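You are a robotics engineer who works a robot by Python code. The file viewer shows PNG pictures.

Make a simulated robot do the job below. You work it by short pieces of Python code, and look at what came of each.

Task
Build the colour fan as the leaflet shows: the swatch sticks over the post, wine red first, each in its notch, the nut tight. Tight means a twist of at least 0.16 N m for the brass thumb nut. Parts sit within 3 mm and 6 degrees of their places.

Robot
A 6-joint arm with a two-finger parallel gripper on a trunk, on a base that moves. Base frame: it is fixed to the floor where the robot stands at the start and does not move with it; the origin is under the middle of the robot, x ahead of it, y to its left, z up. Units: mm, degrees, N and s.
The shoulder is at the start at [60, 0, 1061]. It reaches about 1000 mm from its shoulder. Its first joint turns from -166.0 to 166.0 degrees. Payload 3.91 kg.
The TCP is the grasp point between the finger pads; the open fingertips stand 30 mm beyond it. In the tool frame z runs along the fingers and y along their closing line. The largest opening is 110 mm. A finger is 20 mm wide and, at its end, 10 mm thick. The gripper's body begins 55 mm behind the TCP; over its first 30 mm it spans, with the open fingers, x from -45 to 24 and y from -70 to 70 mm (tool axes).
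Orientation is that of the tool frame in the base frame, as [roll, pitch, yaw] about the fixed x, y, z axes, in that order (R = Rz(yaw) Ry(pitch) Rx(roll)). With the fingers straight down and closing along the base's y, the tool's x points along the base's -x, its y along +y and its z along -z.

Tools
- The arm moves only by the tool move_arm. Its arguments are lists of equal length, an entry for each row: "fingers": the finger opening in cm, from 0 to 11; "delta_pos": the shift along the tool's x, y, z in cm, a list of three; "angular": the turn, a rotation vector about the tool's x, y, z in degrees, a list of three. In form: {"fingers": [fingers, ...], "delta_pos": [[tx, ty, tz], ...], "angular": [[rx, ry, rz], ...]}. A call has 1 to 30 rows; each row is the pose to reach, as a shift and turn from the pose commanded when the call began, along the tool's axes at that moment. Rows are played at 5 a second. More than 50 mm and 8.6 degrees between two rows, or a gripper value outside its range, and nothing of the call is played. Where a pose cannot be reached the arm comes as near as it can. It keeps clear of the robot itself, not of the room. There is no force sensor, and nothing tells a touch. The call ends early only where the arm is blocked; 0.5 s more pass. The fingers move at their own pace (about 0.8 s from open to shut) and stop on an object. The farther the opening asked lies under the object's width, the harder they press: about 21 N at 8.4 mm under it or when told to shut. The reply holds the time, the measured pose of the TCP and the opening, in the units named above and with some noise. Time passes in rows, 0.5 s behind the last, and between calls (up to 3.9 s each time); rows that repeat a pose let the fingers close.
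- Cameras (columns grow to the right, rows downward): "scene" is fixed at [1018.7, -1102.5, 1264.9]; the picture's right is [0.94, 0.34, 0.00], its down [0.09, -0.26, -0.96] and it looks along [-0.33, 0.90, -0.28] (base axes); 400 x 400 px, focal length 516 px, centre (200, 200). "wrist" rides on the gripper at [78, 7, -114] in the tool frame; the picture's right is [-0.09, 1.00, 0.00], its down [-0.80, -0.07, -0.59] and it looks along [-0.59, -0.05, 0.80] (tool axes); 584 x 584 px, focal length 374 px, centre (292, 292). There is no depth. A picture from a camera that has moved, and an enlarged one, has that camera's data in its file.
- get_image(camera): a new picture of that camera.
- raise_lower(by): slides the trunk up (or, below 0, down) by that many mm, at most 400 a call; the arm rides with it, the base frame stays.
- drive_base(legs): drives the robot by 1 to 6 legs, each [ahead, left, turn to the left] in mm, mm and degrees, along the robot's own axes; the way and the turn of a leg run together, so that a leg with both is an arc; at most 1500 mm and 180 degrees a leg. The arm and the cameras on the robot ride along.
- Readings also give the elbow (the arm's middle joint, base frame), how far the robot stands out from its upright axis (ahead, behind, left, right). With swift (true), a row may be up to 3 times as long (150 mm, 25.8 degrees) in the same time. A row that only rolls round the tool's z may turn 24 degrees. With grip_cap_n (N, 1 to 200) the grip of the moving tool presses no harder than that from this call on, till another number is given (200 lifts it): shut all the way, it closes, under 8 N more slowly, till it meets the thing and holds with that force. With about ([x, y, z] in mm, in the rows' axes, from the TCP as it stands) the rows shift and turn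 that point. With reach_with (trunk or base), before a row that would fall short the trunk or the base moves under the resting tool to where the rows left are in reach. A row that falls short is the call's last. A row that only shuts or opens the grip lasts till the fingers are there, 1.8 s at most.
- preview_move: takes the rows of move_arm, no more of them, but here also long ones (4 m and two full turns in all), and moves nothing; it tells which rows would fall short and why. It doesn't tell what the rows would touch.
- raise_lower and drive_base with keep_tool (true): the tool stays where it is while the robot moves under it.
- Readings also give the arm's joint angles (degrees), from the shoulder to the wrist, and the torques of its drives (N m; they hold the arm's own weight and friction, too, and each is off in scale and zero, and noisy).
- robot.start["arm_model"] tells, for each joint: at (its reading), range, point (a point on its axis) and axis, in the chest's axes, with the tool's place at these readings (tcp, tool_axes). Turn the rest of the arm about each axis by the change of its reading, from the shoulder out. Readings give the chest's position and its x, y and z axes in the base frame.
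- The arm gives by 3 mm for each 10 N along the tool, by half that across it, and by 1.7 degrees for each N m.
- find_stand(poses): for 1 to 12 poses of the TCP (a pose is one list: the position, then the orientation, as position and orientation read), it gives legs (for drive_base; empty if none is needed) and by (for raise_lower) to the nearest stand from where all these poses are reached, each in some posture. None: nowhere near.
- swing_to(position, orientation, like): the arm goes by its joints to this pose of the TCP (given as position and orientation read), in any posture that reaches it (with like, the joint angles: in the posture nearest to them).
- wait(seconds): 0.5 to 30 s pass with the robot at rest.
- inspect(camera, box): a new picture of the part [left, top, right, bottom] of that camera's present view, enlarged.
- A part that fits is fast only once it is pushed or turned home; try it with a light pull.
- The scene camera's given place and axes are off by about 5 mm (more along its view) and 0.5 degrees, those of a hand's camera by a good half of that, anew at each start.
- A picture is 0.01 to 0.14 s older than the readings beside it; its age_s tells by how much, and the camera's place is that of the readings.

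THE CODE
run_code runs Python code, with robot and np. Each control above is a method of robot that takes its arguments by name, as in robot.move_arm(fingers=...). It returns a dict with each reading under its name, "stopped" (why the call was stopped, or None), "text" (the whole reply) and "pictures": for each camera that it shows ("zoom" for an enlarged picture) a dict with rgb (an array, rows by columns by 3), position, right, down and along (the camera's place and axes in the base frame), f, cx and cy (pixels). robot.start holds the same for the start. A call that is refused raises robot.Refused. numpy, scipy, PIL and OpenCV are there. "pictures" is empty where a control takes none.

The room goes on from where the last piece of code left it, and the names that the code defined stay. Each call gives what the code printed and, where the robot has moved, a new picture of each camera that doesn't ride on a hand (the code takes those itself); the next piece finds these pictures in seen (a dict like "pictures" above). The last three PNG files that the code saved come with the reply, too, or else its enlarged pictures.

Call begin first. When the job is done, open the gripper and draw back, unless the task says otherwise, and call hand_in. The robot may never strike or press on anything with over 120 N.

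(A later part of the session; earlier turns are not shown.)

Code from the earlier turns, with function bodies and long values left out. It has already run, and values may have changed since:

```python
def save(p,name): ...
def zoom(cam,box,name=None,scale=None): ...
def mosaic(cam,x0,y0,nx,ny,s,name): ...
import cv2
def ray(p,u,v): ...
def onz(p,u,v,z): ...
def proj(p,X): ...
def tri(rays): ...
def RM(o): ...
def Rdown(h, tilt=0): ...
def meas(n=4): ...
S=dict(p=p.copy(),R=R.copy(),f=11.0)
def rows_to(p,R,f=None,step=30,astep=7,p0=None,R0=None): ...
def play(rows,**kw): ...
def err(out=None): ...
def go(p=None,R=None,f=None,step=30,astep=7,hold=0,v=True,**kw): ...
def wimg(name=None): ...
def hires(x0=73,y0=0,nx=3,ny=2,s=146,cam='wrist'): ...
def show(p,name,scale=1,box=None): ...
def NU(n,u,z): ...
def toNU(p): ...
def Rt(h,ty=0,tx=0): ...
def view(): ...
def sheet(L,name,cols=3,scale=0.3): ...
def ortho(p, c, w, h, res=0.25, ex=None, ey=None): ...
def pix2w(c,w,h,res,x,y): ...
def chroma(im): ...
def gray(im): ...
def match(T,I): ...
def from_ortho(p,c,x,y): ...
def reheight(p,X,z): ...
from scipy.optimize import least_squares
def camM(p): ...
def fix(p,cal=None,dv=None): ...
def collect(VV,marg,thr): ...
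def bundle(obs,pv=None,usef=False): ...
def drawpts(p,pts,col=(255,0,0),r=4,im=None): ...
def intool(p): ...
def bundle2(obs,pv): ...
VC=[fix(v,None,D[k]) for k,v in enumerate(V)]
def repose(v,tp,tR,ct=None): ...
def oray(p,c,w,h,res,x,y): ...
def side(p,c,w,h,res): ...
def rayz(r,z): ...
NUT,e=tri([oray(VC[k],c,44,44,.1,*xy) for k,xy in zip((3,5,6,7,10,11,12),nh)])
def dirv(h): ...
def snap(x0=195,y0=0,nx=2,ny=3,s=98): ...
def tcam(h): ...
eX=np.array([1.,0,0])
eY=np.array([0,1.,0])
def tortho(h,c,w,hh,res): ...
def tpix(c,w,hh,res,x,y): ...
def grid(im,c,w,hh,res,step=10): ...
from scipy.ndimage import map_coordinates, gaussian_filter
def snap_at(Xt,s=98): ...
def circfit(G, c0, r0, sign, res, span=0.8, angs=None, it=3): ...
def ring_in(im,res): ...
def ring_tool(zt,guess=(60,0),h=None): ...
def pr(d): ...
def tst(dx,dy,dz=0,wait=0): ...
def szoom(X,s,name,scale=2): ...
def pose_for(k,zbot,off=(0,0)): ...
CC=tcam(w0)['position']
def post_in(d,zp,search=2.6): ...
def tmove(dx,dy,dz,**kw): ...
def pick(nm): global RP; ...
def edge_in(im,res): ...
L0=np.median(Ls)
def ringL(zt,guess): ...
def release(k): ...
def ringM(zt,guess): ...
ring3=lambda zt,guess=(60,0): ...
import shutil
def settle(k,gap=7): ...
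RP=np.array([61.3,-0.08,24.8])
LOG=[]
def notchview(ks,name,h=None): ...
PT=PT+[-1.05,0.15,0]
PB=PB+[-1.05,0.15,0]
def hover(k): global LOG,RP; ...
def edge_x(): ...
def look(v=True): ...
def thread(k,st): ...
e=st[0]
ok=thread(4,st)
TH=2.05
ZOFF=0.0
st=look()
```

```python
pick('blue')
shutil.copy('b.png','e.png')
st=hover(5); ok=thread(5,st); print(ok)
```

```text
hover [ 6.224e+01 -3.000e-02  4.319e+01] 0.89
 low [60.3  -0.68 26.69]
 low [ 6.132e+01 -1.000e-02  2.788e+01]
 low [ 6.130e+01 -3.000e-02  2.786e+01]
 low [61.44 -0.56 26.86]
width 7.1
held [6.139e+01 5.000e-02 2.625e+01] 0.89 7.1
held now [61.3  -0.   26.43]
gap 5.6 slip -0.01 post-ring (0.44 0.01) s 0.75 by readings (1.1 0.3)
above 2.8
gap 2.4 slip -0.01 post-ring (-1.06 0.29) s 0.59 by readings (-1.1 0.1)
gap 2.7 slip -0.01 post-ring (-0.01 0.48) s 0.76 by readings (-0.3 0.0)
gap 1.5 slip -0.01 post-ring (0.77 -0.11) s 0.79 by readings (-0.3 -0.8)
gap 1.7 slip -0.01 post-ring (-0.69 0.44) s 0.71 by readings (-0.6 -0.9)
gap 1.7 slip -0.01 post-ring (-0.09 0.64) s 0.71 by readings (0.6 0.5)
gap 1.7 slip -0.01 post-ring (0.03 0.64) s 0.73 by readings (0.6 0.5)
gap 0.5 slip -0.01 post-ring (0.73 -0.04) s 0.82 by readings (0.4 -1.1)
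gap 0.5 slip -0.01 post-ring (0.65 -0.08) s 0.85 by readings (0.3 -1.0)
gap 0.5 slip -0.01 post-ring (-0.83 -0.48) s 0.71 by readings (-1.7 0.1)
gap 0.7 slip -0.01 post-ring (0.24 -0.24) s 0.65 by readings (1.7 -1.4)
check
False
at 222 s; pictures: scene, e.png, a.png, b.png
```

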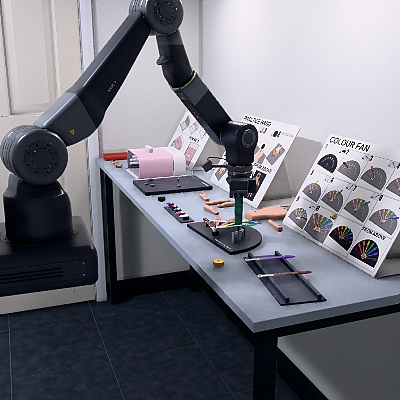

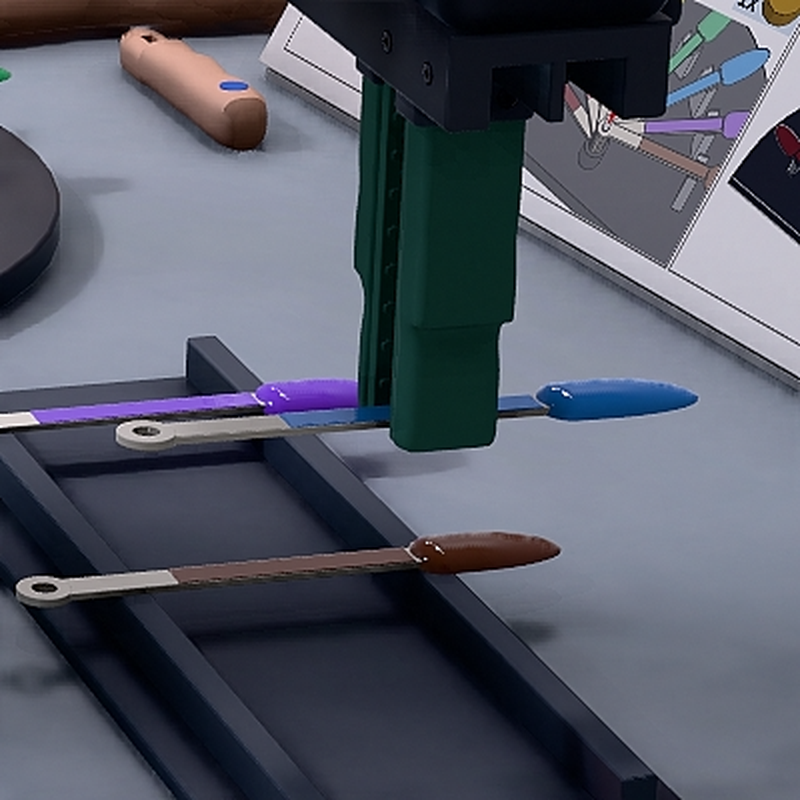

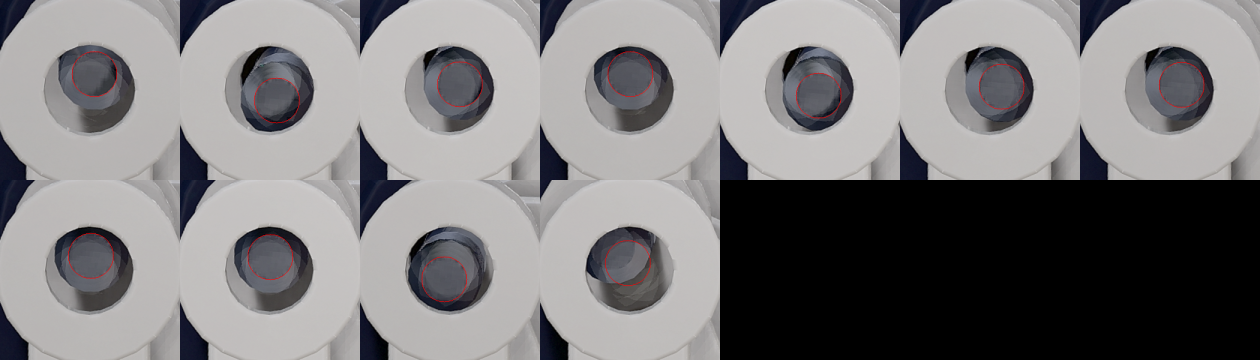

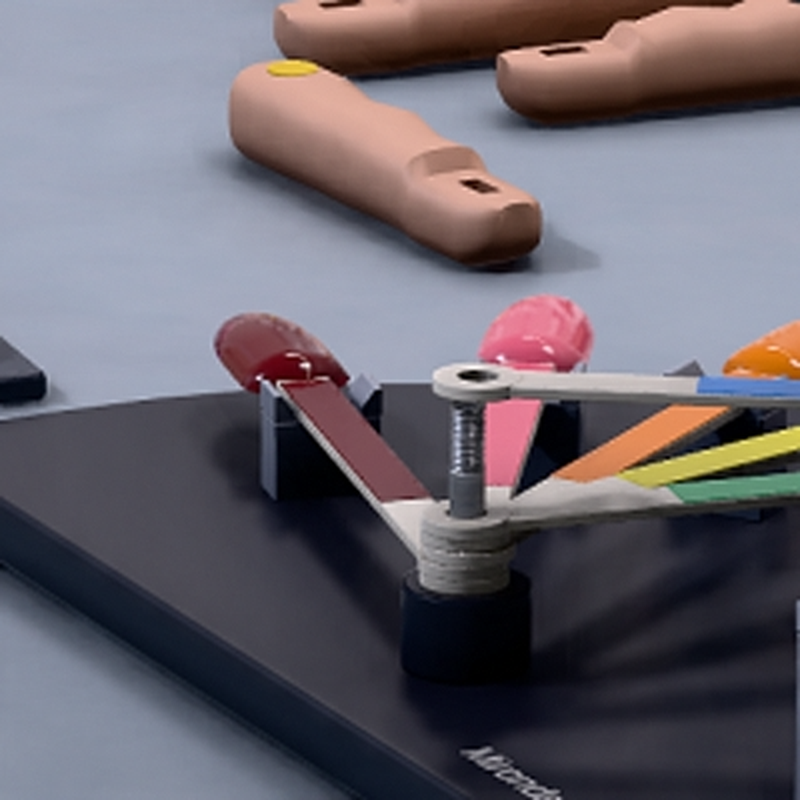

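```python
def post_in(d,zp,search=2.4):
    h=d['h']; res=0.04; P=d['P']; thru=zp<P[2]-1.5
    k=(zp-CC[2])/(P[2]-CC[2]); c=np.array([P[0],P[1],zp]) if thru else CC+(P-CC)*k
    im=tortho(h,c,12,12,res); G=gaussian_filter(np.log(im.astype(np.float32).mean(2)+8),1.4)
    gy,gx=np.gradient(G); N=im.shape[0]
    yy,xx=(np.mgrid[:N,:N]+.5-N/2)*res
    c2=CC+(P+[0,0,TH]-CC)*(zp-CC[2])/(P[2]+TH-CC[2])
    M=(np.hypot(xx,yy)<2.62*k)&(np.hypot(xx-(c2[1]-c[1]),yy+(c2[0]-c[0]))<2.62*k)
    if thru: M=np.hypot(xx,yy)<3.4; search=1.0
    mag=np.hypot(gx,gy); wgt=np.minimum(mag/0.008,1)*M; ph=np.arctan2(gy,gx)
    n=int(3.2/res); ky,kx=np.mgrid[-n:n+1,-n:n+1]*res
    sc_=0; sh=(CC-c)*1.2/(zp+1.2-CC[2])
    for (r,ox,oy,w) in [(1.52,0,0,1.0),(2.45,sh[1],-sh[0],0.6)]:
        rr=np.hypot(kx-ox,ky-oy); th=np.arctan2(ky-oy,kx-ox); K=np.exp(-((rr-r)/0.05)**2/2); K=K/K.sum()*w
        for m_,a_ in((2,0.5),(4,0.3),(6,0.2)):
            for fn in(np.cos,np.sin): sc_=sc_+a_*cv2.filter2D((fn(m_*ph)*wgt).astype(np.float32),-1,(K*fn(m_*th)).astype(np.float32))
    sc_[np.hypot(xx,yy)>search]=-1
    y,x=np.unravel_index(sc_.argmax(),sc_.shape); best=float(sc_.max())
    s2=sc_[np.hypot(xx-xx[y,x],yy-yy[y,x])>0.45].max(); d['second']=float(s2)
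    X=tpix(c,12,12,res,x+.5,y+.5)
    vis=np.clip(im.astype(float)**0.7*5.3,0,255).astype(np.uint8); cv2.circle(vis,(int(x),int(y)),int(1.55/res),(255,0,0),1)
    return X,best,vis
LOG=[]; st=look(); print(st[2]['second']); sheet(LOG,'a.png',1,2.5)
```

```text
gap 0.7 slip -0.01 post-ring (0.16 -0.24) s 0.48 by readings (1.7 -1.4)
0.4084477126598358
at 222 s; pictures: a.png
```

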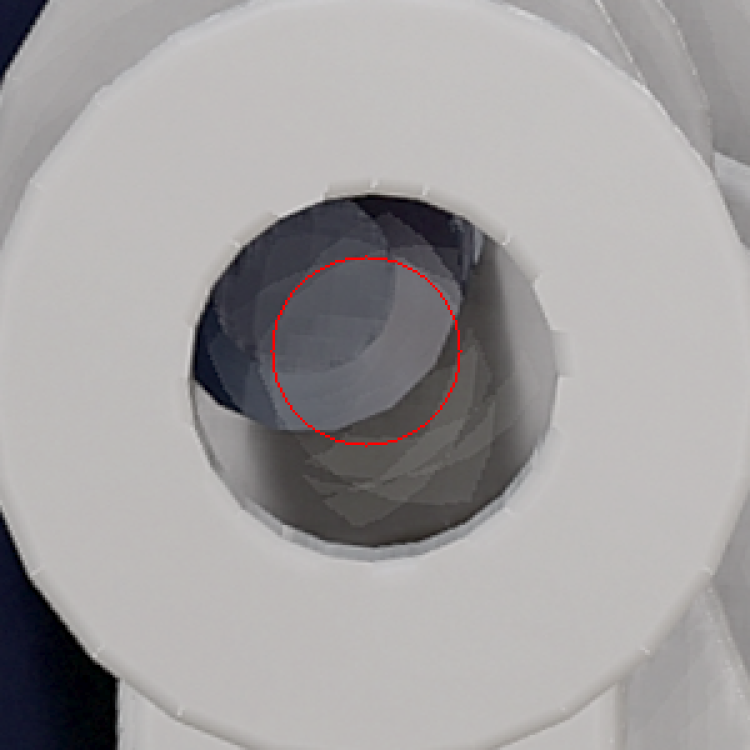

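```python
def look(v=True):
    d=dict(h=snap_at(RP),P=RP.copy()); sl=edge_x(); d['slip']=sl
    o=S['last']; Rm=RM(o['orientation']); pc=fix(d['h'])['position']-Rm@CC
    m=(np.array(o['position'])+pc)/2
    z=(S['p'][2]+2*m[2])/3+ZOFF; gap=z-RP[2]-TH-PT[2]
    X,s,vis=post_in(d,z-PT[2]); e=(X-RP)[:2]; LOG.append(vis)
    er=(S['R'].T@(PT-m)-RP)[:2]; sure=s>0.55 and s-d['second']>0.17
    if v: print('gap %.1f slip %.2f post-ring (%.2f %.2f) s %.2f/%.2f by readings (%.1f %.1f)'%(gap,sl,*e,s,d['second'],*er))
    if not sure and gap>-3: e=er*0.6
    return e,(1 if sure else 0),d,gap
LOG=[]; tmove(0.55,-0.55,0); st=look(); ok=thread(5,st); print(ok)
```

```text
gap 0.9 slip -0.01 post-ring (0.22 -0.21) s 0.59/0.50 by readings (1.3 -1.2)
above 2.8
gap 0.3 slip -0.01 post-ring (0.39 -0.23) s 0.65/0.48 by readings (-0.3 -0.8)
gap 0.8 slip -0.01 post-ring (0.03 0.23) s 0.68/0.40 by readings (-0.4 0.3)
gap -0.5 slip -0.01 post-ring (0.10 0.52) s 0.69/0.42 by readings (0.1 1.2)
gap -2.5 slip -0.02 post-ring (-0.27 0.44) s 0.99/0.55 by readings (-0.0 0.0)
gap -3.8 slip -0.02 post-ring (0.10 0.22) s 1.18/0.35 by readings (-0.3 -0.2)
gap -7.7 slip -0.02 post-ring (0.46 -0.26) s 1.01/0.38 by readings (0.3 -0.9)
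gap -10.9 slip -0.02 post-ring (-0.50 -0.26) s 0.95/0.33 by readings (-0.6 -0.1)
gap -14.0 slip -0.02 post-ring (-0.62 -0.02) s 0.92/0.36 by readings (-0.5 0.1)
gap -15.7 slip -0.02 post-ring (-0.46 -0.26) s 0.90/0.43 by readings (0.3 -0.6)
True
at 228 s; pictures: scene, a.png, b.png
```

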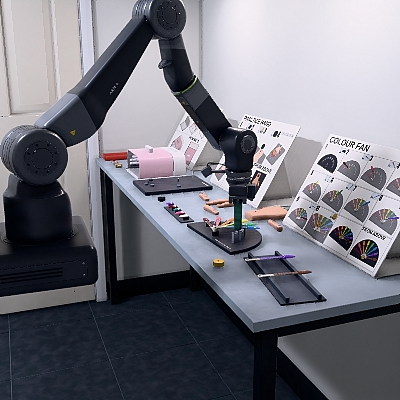

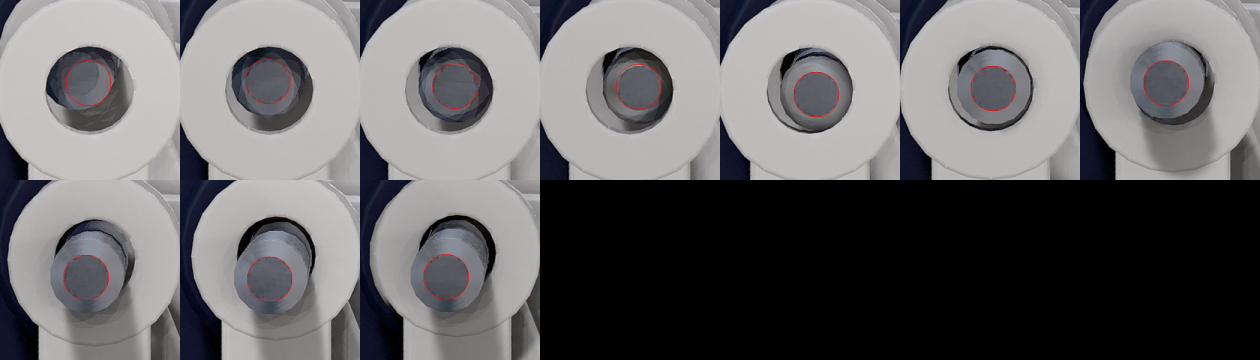

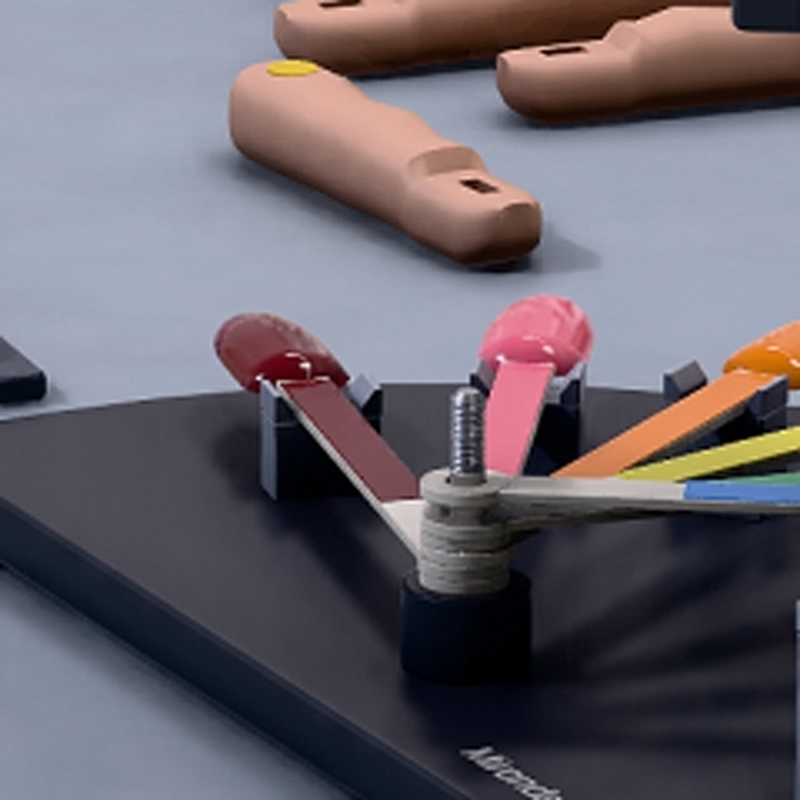

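```python
release(5)
```

```text
open 11.0
at 232 s; pictures: scene, c.png, d.png
```

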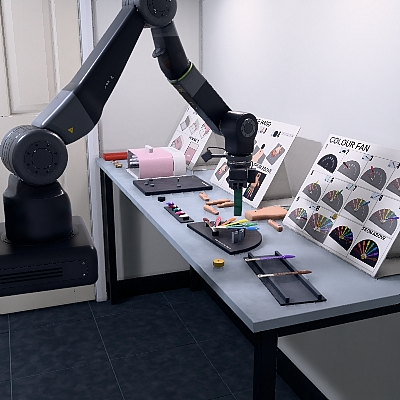

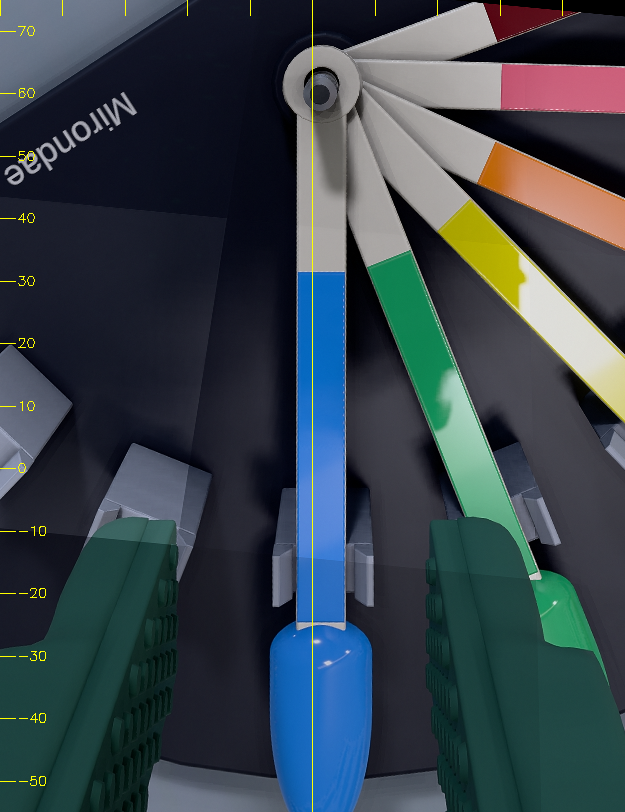

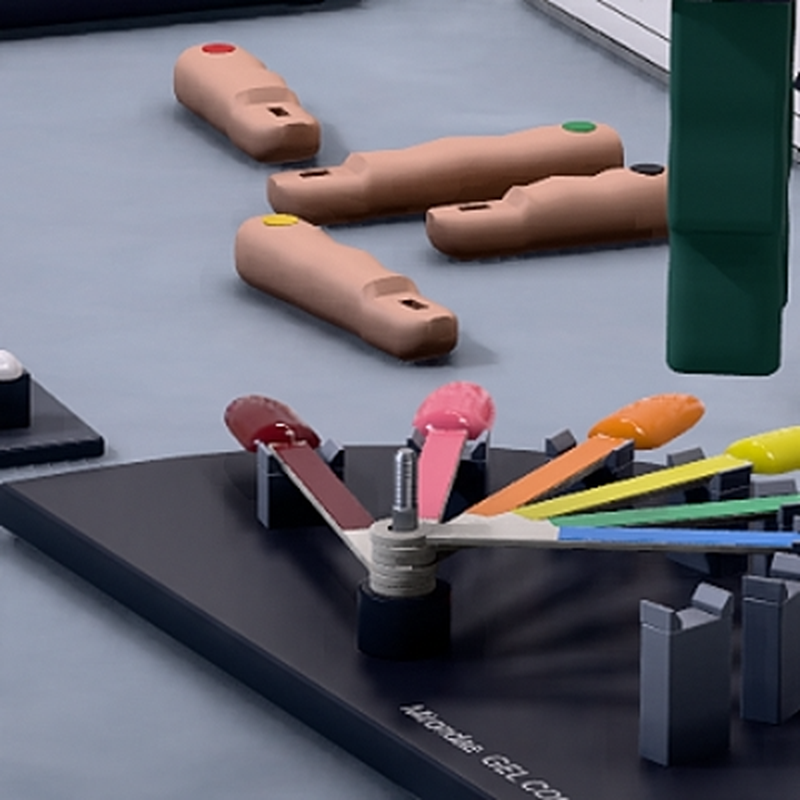

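```python
pick('purple')
shutil.copy('b.png','e.png')
st=hover(6); ok=thread(6,st); print(ok)
```

```text
hover [61.77 -1.   41.35] 0.89
 low [61.09 -0.29 27.01]
width 7.0
held [60.78  0.11 26.3 ] 0.82 7.0
held now [6.063e+01 3.000e-02 2.667e+01]
gap 4.8 slip -0.01 post-ring (0.07 -0.28) s 1.04/0.43 by readings (0.5 -0.0)
above 2.7
gap 3.2 slip -0.01 post-ring (-0.27 -0.09) s 1.08/0.60 by readings (0.2 -0.0)
gap 2.3 slip -0.01 post-ring (-0.72 -0.26) s 0.89/0.57 by readings (-1.0 -0.5)
gap 2.4 slip -0.01 post-ring (0.35 -0.23) s 1.10/0.34 by readings (0.5 0.1)
gap 1.8 slip -0.01 post-ring (0.33 0.32) s 1.08/0.30 by readings (-0.1 0.8)
gap -0.8 slip -0.01 post-ring (0.07 -0.39) s 1.12/0.62 by readings (-0.1 -0.0)
gap -1.3 slip -0.01 post-ring (-0.16 0.07) s 1.04/0.64 by readings (-0.1 0.2)
gap -3.3 slip -0.01 post-ring (0.17 -0.25) s 1.02/0.57 by readings (-0.2 0.3)
gap -4.4 slip -0.01 post-ring (-0.42 -0.02) s 1.19/0.40 by readings (-0.4 0.3)
gap -7.3 slip -0.01 post-ring (0.46 -0.10) s 1.14/0.38 by readings (0.2 0.6)
gap -11.5 slip -0.01 post-ring (0.14 0.42) s 1.18/0.25 by readings (0.6 1.3)
gap -13.1 slip -0.01 post-ring (-0.42 0.30) s 1.19/0.31 by readings (-0.3 0.8)
True
at 249 s; pictures: scene, e.png, a.png, b.png
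```

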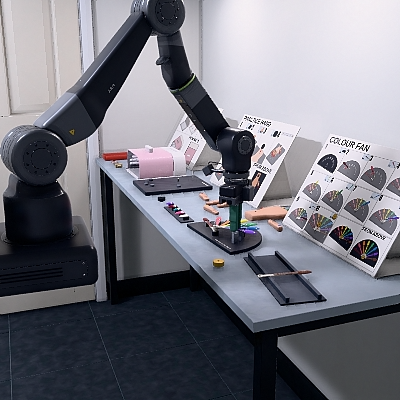

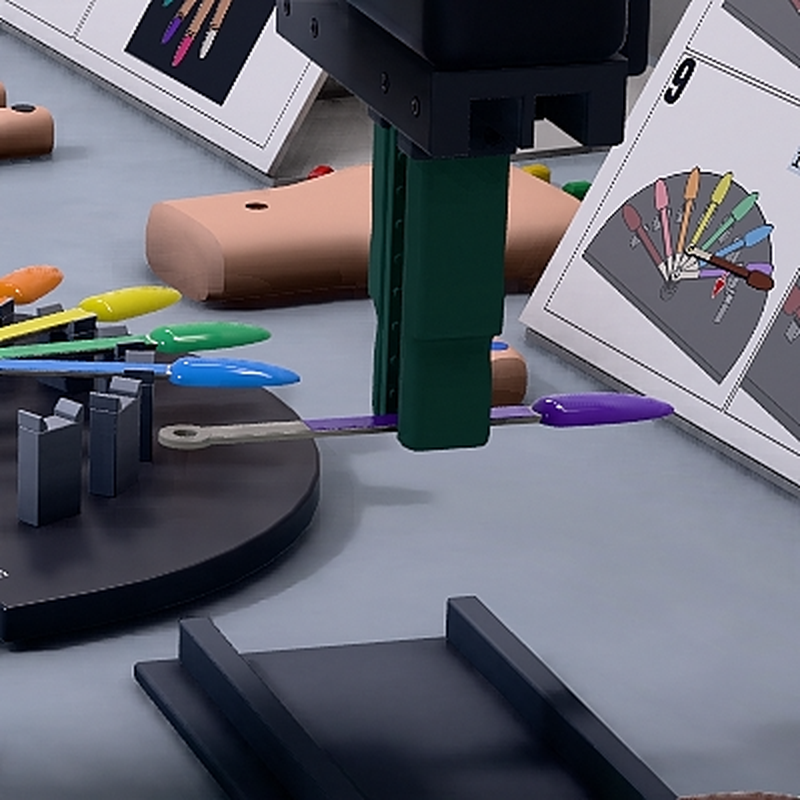

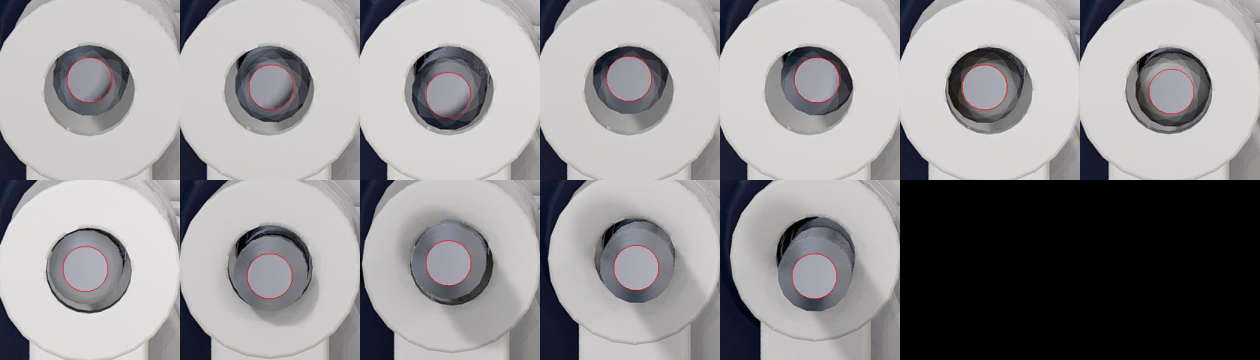

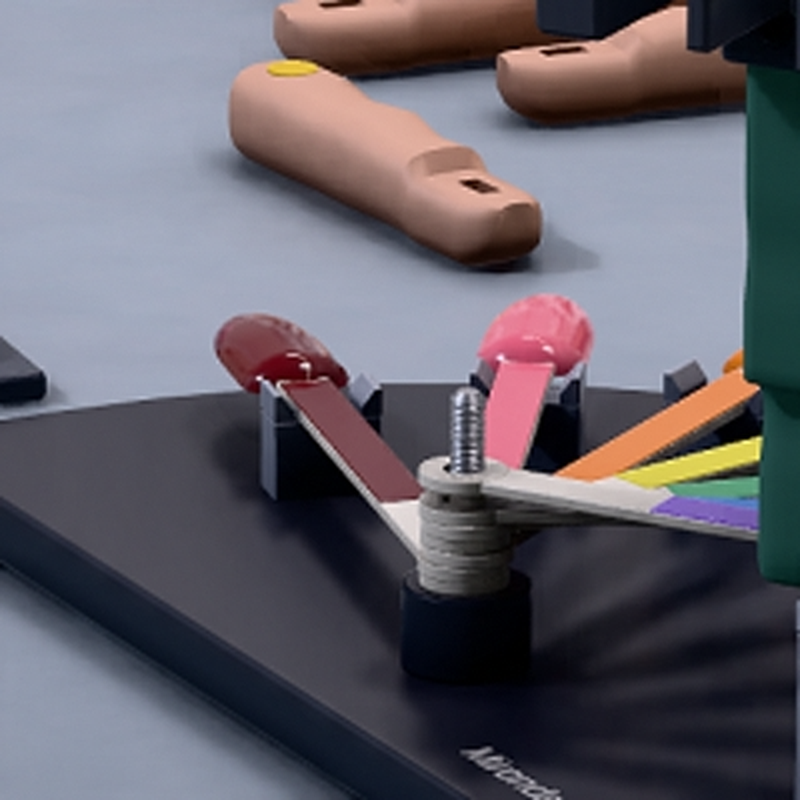

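```python
def release(k):
    o=go(f=1.1,hold=2,v=False); print('open',o['gripper_width'])
    tmove(0,0,-8,step=4)
    go([S['p'][0],S['p'][1],895],step=15,v=False); go(f=3.0,v=False)
    h=snap(146,0,3,3,110); zt=S['p'][2]-PB[2]-TH*(k+1); show(grid(tortho(h,[10,0,zt],100,130,0.16),[10,0,zt],100,130,0.16),'c.png')
    zs=zoom('scene',[200,205,260,265],'d.png',2.2)
release(6)
```

```text
open 11.1
at 252 s; pictures: scene, c.png, d.png
```

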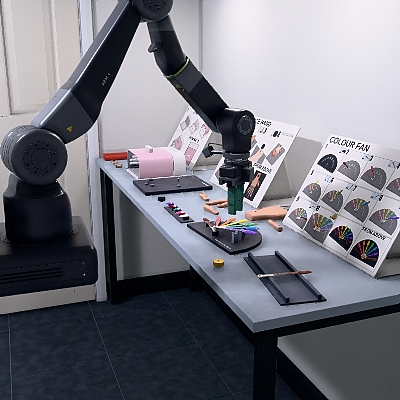

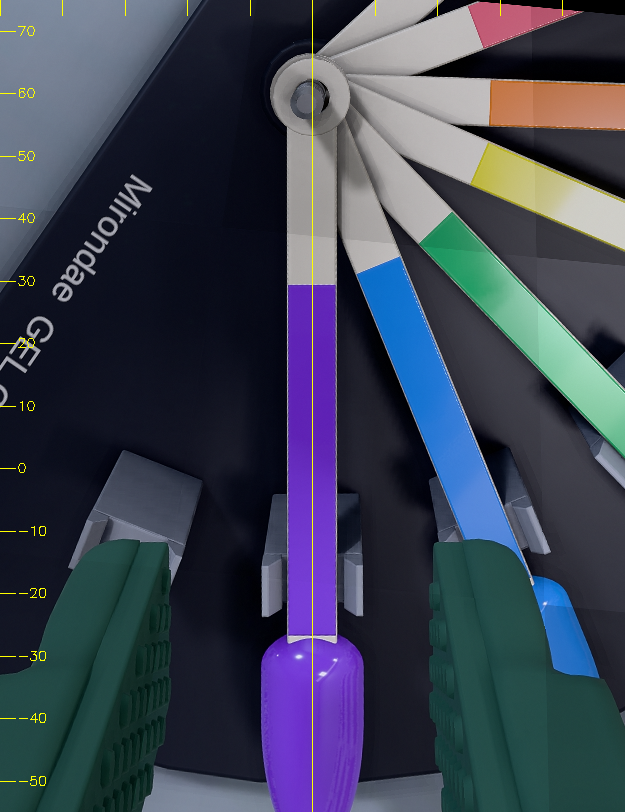

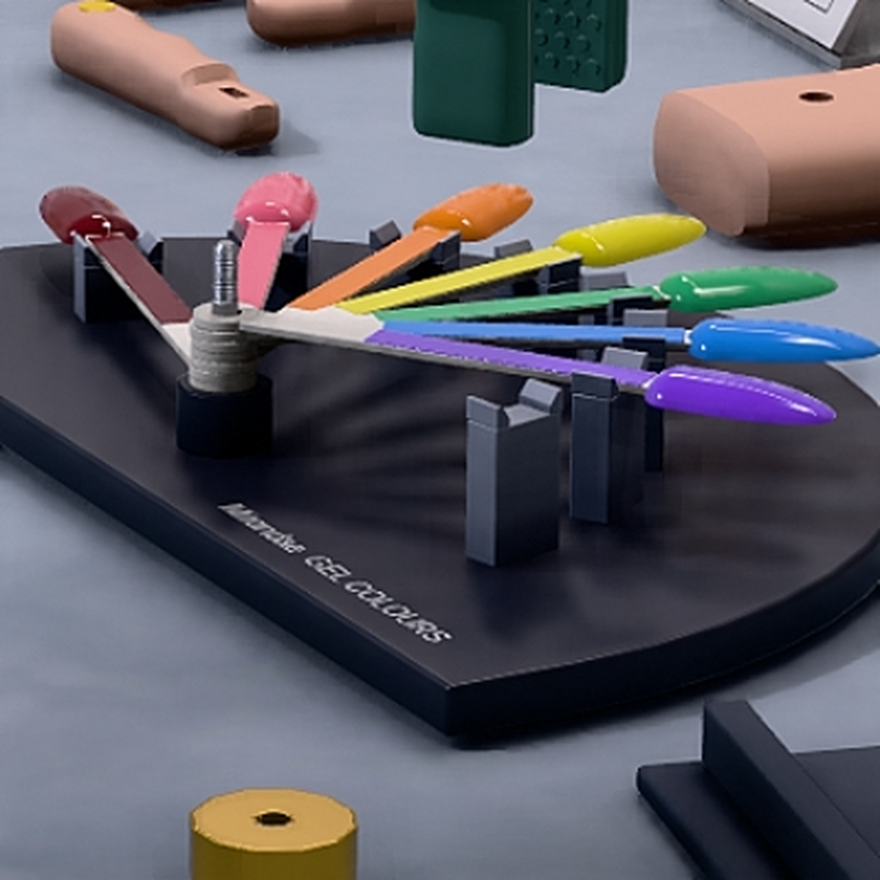

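```python
pick('brown')
shutil.copy('b.png','e.png')
st=hover(7); ok=thread(7,st); print(ok)
```

```text
hover [62.62 -2.98 41.93] 0.87
 low [61.15  0.75 26.84]
width 6.7
held [60.96  0.16 25.84] 0.8 6.7
held now [6.088e+01 2.000e-02 2.603e+01]
gap 5.7 slip -0.01 post-ring (0.96 0.17) s 0.62/0.24 by readings (1.4 0.8)
above 3.2
gap 3.5 slip -0.01 post-ring (-0.29 -0.03) s 1.06/0.54 by readings (-0.4 0.7)
gap 2.0 slip -0.01 post-ring (-0.28 0.43) s 0.99/0.49 by readings (-0.1 0.8)
gap 0.6 slip -0.01 post-ring (-0.12 -0.44) s 1.06/0.58 by readings (0.2 -0.2)
gap -1.2 slip -0.01 post-ring (-0.69 -0.29) s 1.08/0.61 by readings (-0.5 0.3)
gap -1.9 slip -0.01 post-ring (0.21 -0.55) s 0.84/0.59 by readings (1.1 -0.3)
gap -3.2 slip -0.01 post-ring (-0.16 0.38) s 1.02/0.32 by readings (-0.5 0.8)
gap -4.1 slip -0.01 post-ring (-0.06 0.50) s 1.15/0.39 by readings (-0.2 0.5)
gap -7.9 slip -0.01 post-ring (0.42 0.38) s 1.18/0.37 by readings (1.3 0.7)
gap -10.9 slip -0.00 post-ring (0.42 -0.26) s 1.19/0.35 by readings (0.8 -0.4)
True
at 270 s; pictures: scene, e.png, a.png, b.png
```

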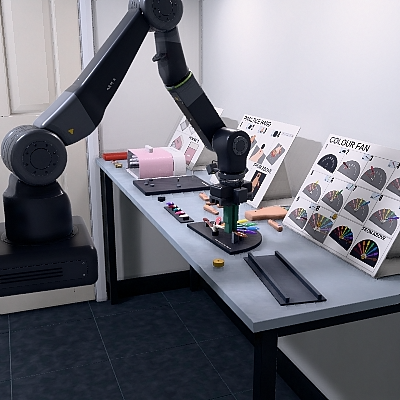

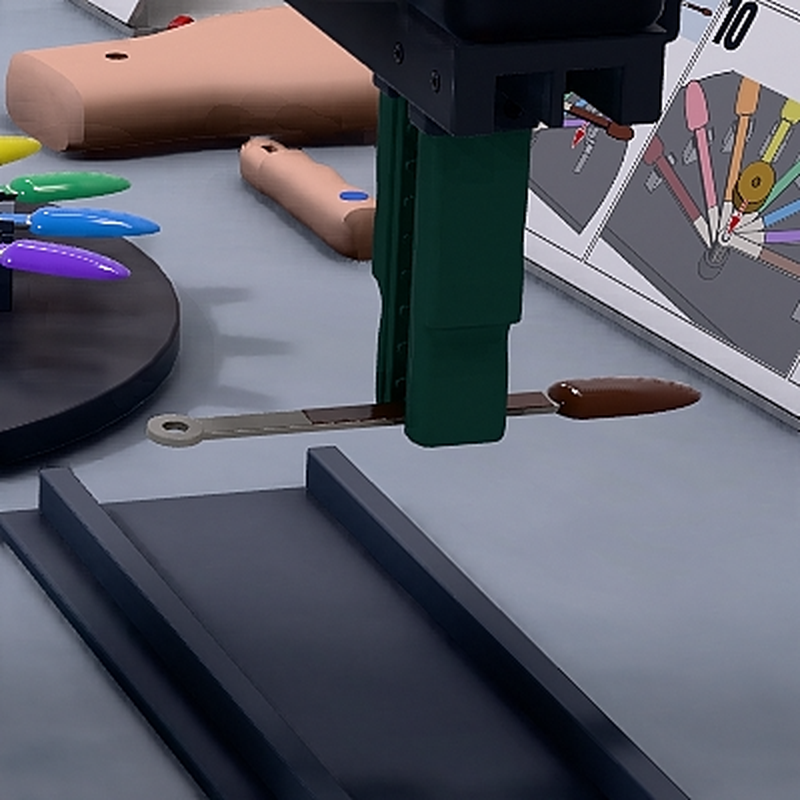

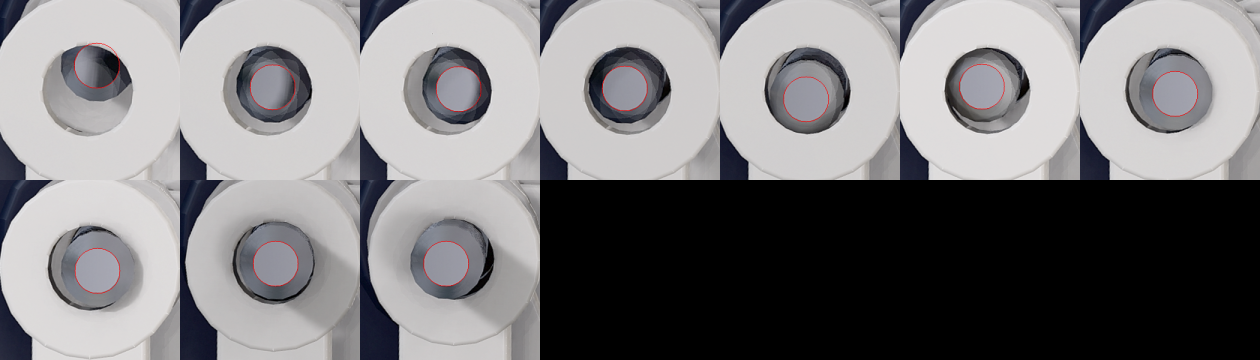

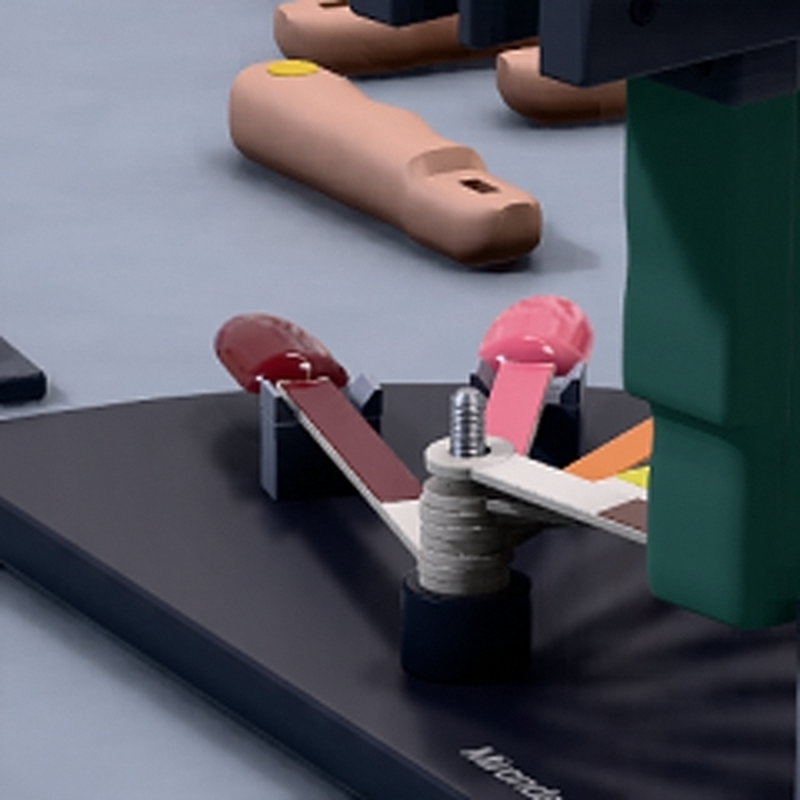

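```python
release(7)
go(NU(620,-266,935),Rt(47),f=11,hold=2)
h=hires(0,0,3,2,194); h['tp']=np.array(S['last']['position']); FAN0=h
show(ortho(fix(h),np.r_[PT[:2],811]+50*dirv(47),280,170,0.2,dirv(47-90),-dirv(47)),'c.png')
notchview(range(8),'a.png')
```

```text
open 10.8
at [641.7, 211.4, 934.7] [-180.0, -0.2, -133.1] err [ 0.36  2.04 -0.3 ] [-0.15  0.14 -0.1 ] 110.1 t 275.7
at 276 s; pictures: scene, d.png, c.png, a.png
```

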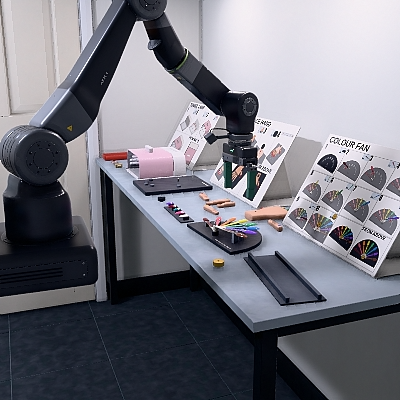

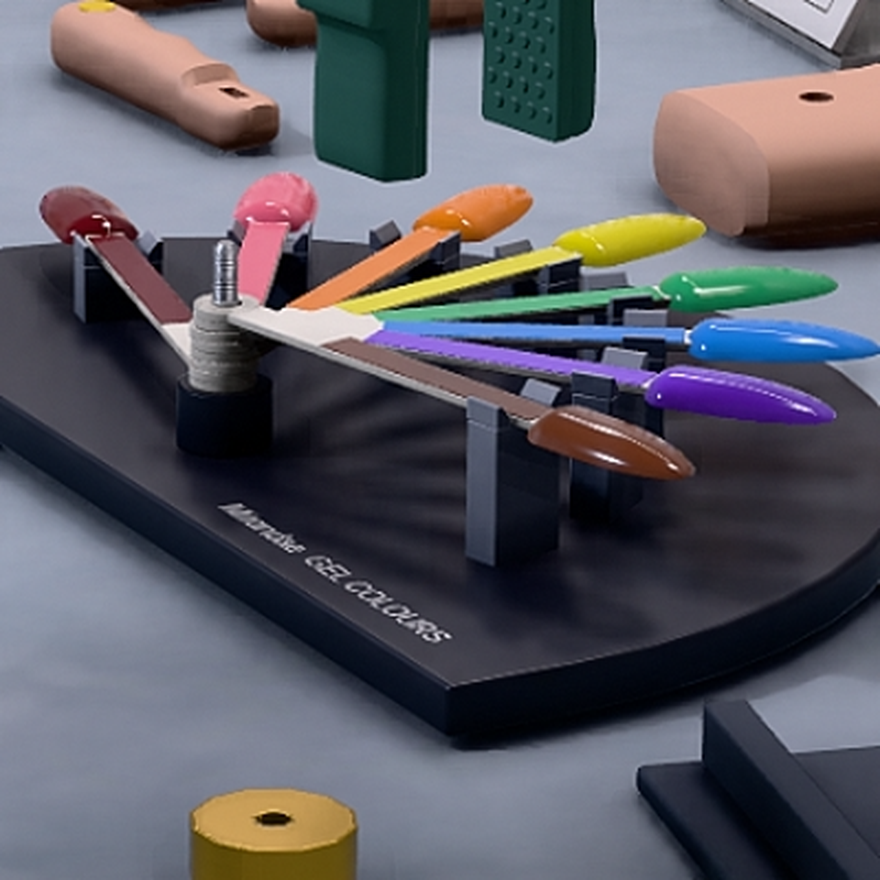

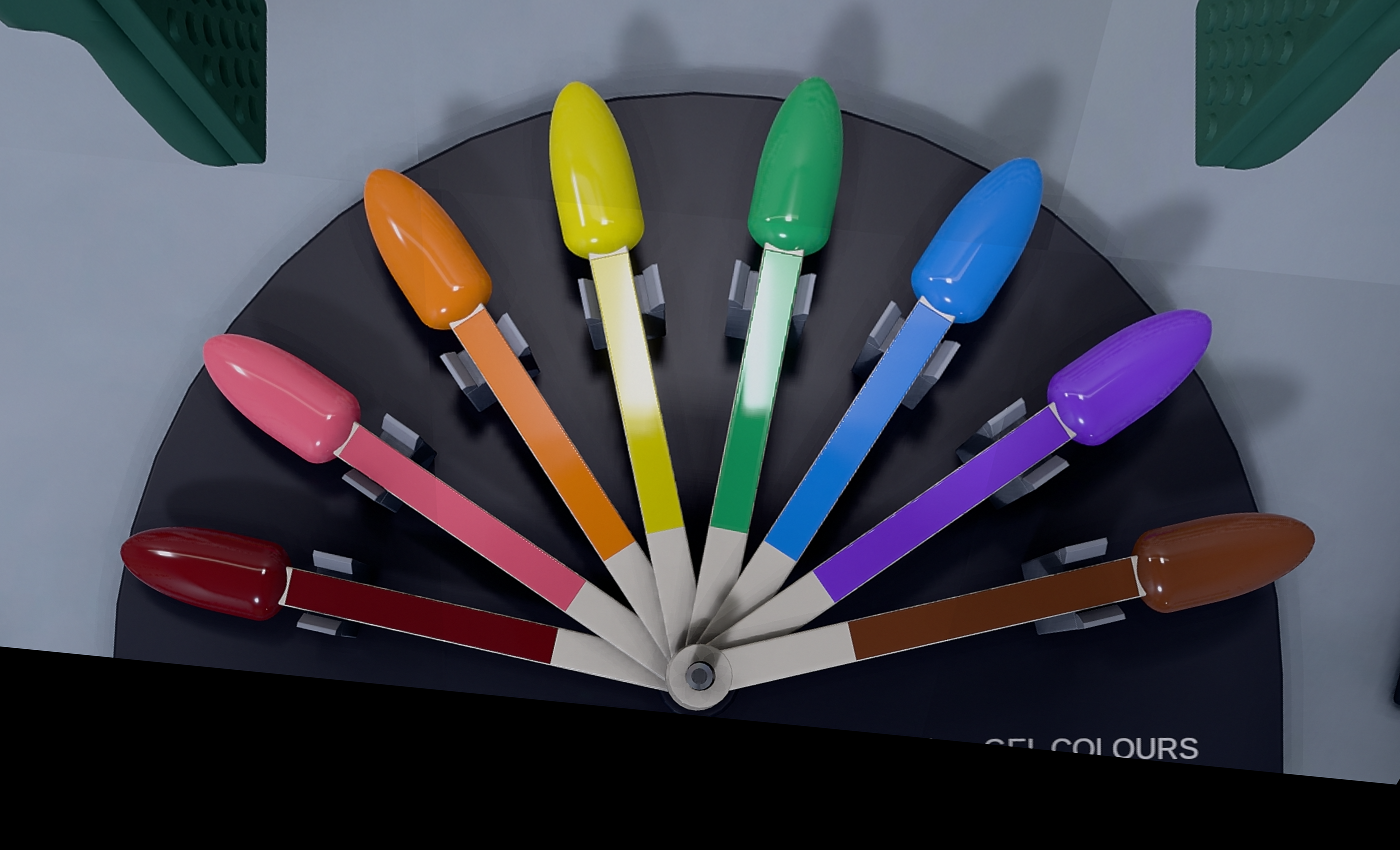

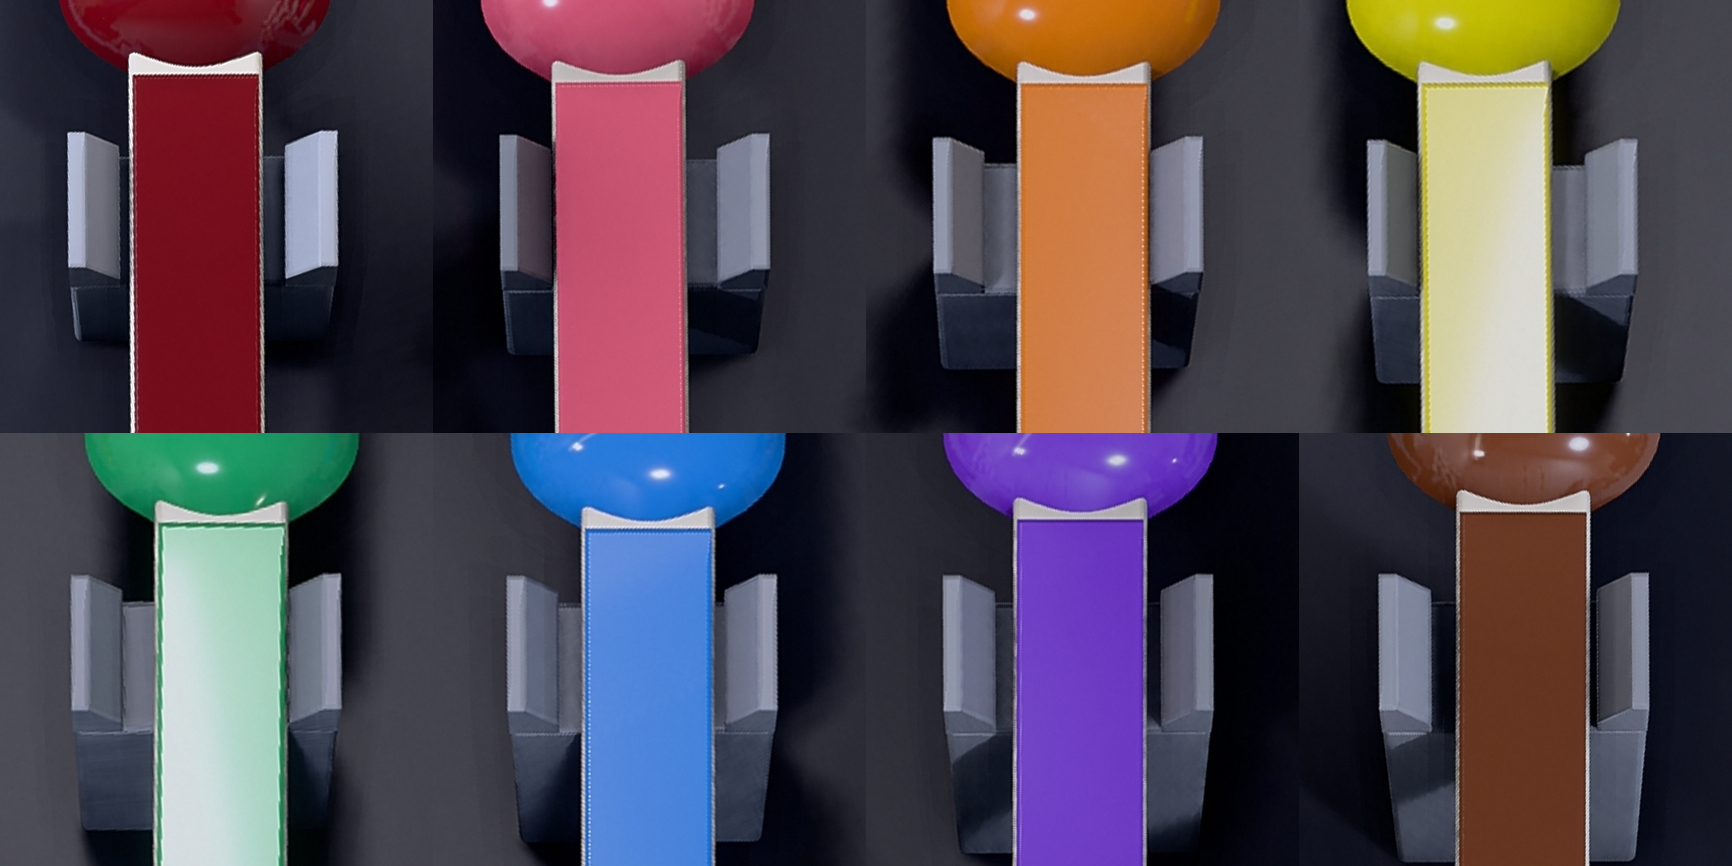

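```python
HN=52.0
go([NUT[0],NUT[1],900],Rt(HN),f=4.5)
go([NUT[0],NUT[1],835],step=15,hold=1)
zt=835-NUT[2]
h=snap_at([0,0,zt],130); show(grid(tortho(h,[0,0,zt],50,50,0.0625),[0,0,zt],50,50,0.0625),'a.png')
show(ortho(VC[12],NUT,50,50,0.0625,dirv(HN+90),dirv(HN)),'b.png')
```

```text
at [661.6, -13.2, 898.0] [179.6, -0.1, -128.1] err [ 1.58  3.61 -2.  ] [ 0.17  0.38 -0.1 ] 45.1 t 277.8
at [661.7, -16.5, 835.8] [179.7, -0.1, -128.0] err [1.68 0.31 0.8 ] [ 0.11  0.3  -0.  ] 45.1 t 279.2
at 279 s; pictures: scene, a.png, b.png
```

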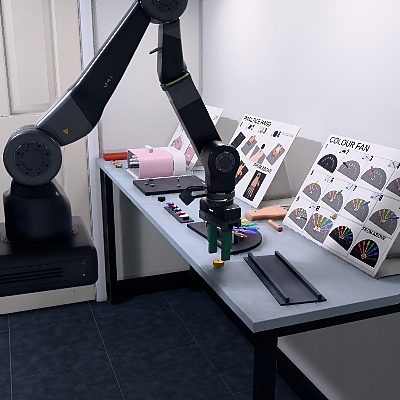

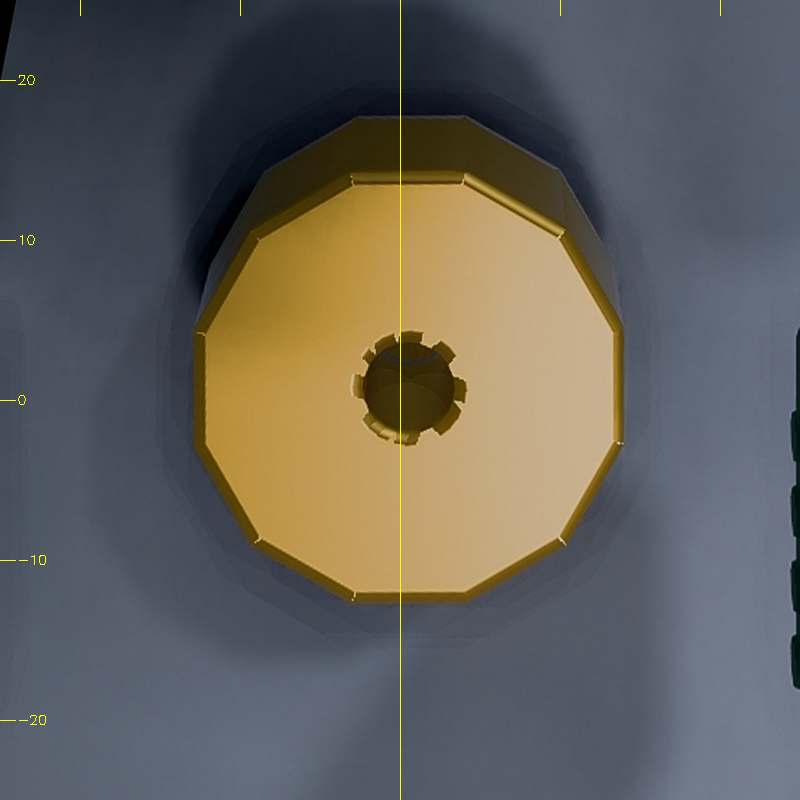

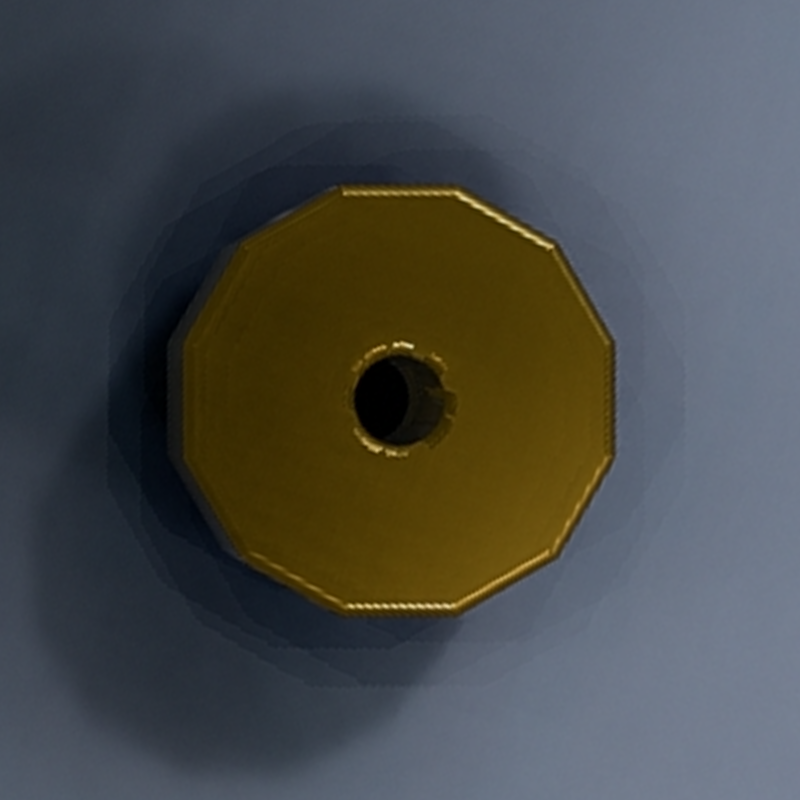

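```python
A0=12.79
def nutfit(zt,guess=(0,0),rot=0,span=0.45,name=None,coarse=True):
    c=np.array([guess[0],guess[1],zt],float); h=snap_at(c,110); res=0.05; im=tortho(h,c,40,40,res)
    G=gaussian_filter(np.log(im.astype(np.float32)[...,:2].mean(2)+8),1.2); q=np.array([0,0,A0,rot],float)
    if coarse:
        Y=im.astype(np.float32); Y=((Y[...,0]-Y[...,2])>15).astype(np.float32)
        n=int(15/res); yy,xx=np.mgrid[-n:n+1,-n:n+1]*res; rr=np.max([xx*np.cos(a)+yy*np.sin(a) for a in np.radians(np.arange(0,360,30)+rot)],0)
        T=np.where(yy>-3,(rr<13.4)*2.-1,0).astype(np.float32)*(rr>9); m=cv2.matchTemplate(Y*2-1,T.astype(np.float32),cv2.TM_CCORR); y,x=np.unravel_index(m.argmax(),m.shape)
        q[:2]=(x-(m.shape[1]-1)/2)*res,(y-(m.shape[0]-1)/2)*res
    for it in range(3):
        pts=[];an=[]
        for a0 in np.arange(0,360,30):
            a=np.radians(a0+q[3]); nn=np.array([np.cos(a),np.sin(a)]); tt=np.array([-nn[1],nn[0]]); rr=q[2]+np.arange(-span,span+.001,0.01)
            for t0 in(-2,0,2):
                P=(q[:2]+rr[:,None,None]*nn+(t0+np.linspace(-.8,.8,9))[None,:,None]*tt)/res+400
                g=abs(np.gradient(map_coordinates(G,[P[...,1]-.5,P[...,0]-.5],order=1).mean(1))); i=g.argmax()
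                if 0<i<len(rr)-1: pts.append(q[:2]+rr[i]*nn+t0*tt); an.append(a0)
        pts=np.array(pts);an=np.array(an)
        s=least_squares(lambda q:((pts-q[:2])*np.stack([np.cos(np.radians(an+q[3])),np.sin(np.radians(an+q[3]))],1)).sum(1)-q[2],q,loss='cauchy',f_scale=0.04); q=s.x; span=max(.2,span*.7)
    X=c+q[0]*eY-q[1]*eX; P=CC+(X-CC)*A0/q[2]
    if name:
        for p_ in pts: cv2.circle(im,tuple(int(t) for t in p_/res+400),3,(255,0,0),1)
        show(im,name)
    return P,q[3],np.median(abs(s.fun)),len(pts)
P,rot,ee,n_=nutfit(42.6); print(P.round(2),rot,ee,n_)
ZN=21.0
tmove(P[0]*.7,P[1]*.7,0); tmove(0,0,P[2]-ZN,step=6,hold=1)
for i in range(8):
    P,rot,ee,n_=nutfit(ZN,name='a.png'); print(P.round(2),round(rot,2),round(ee,3),n_,S['last']['position'])
    e=P-[0,0,ZN]
    if abs(e[0])<0.3 and abs(e[1])<0.5 and abs(e[2])<0.9: break
    assert abs(e).max()<3.5
    tmove(*(e*0.5))
zs=szoom(NUT,40,'b.png')
```

```text
[ 0.54  0.58 42.16] -0.2455487806182353 0.011109780780909517 36
[-1.04 -0.29 19.86] -0.26 0.018 36 [658.4, -17.1, 812.7]
[-1.500e-01  1.000e-02  2.023e+01] -0.23 0.018 36 [659.8, -16.9, 813.0]
at 281 s; pictures: scene, a.png, b.png
```

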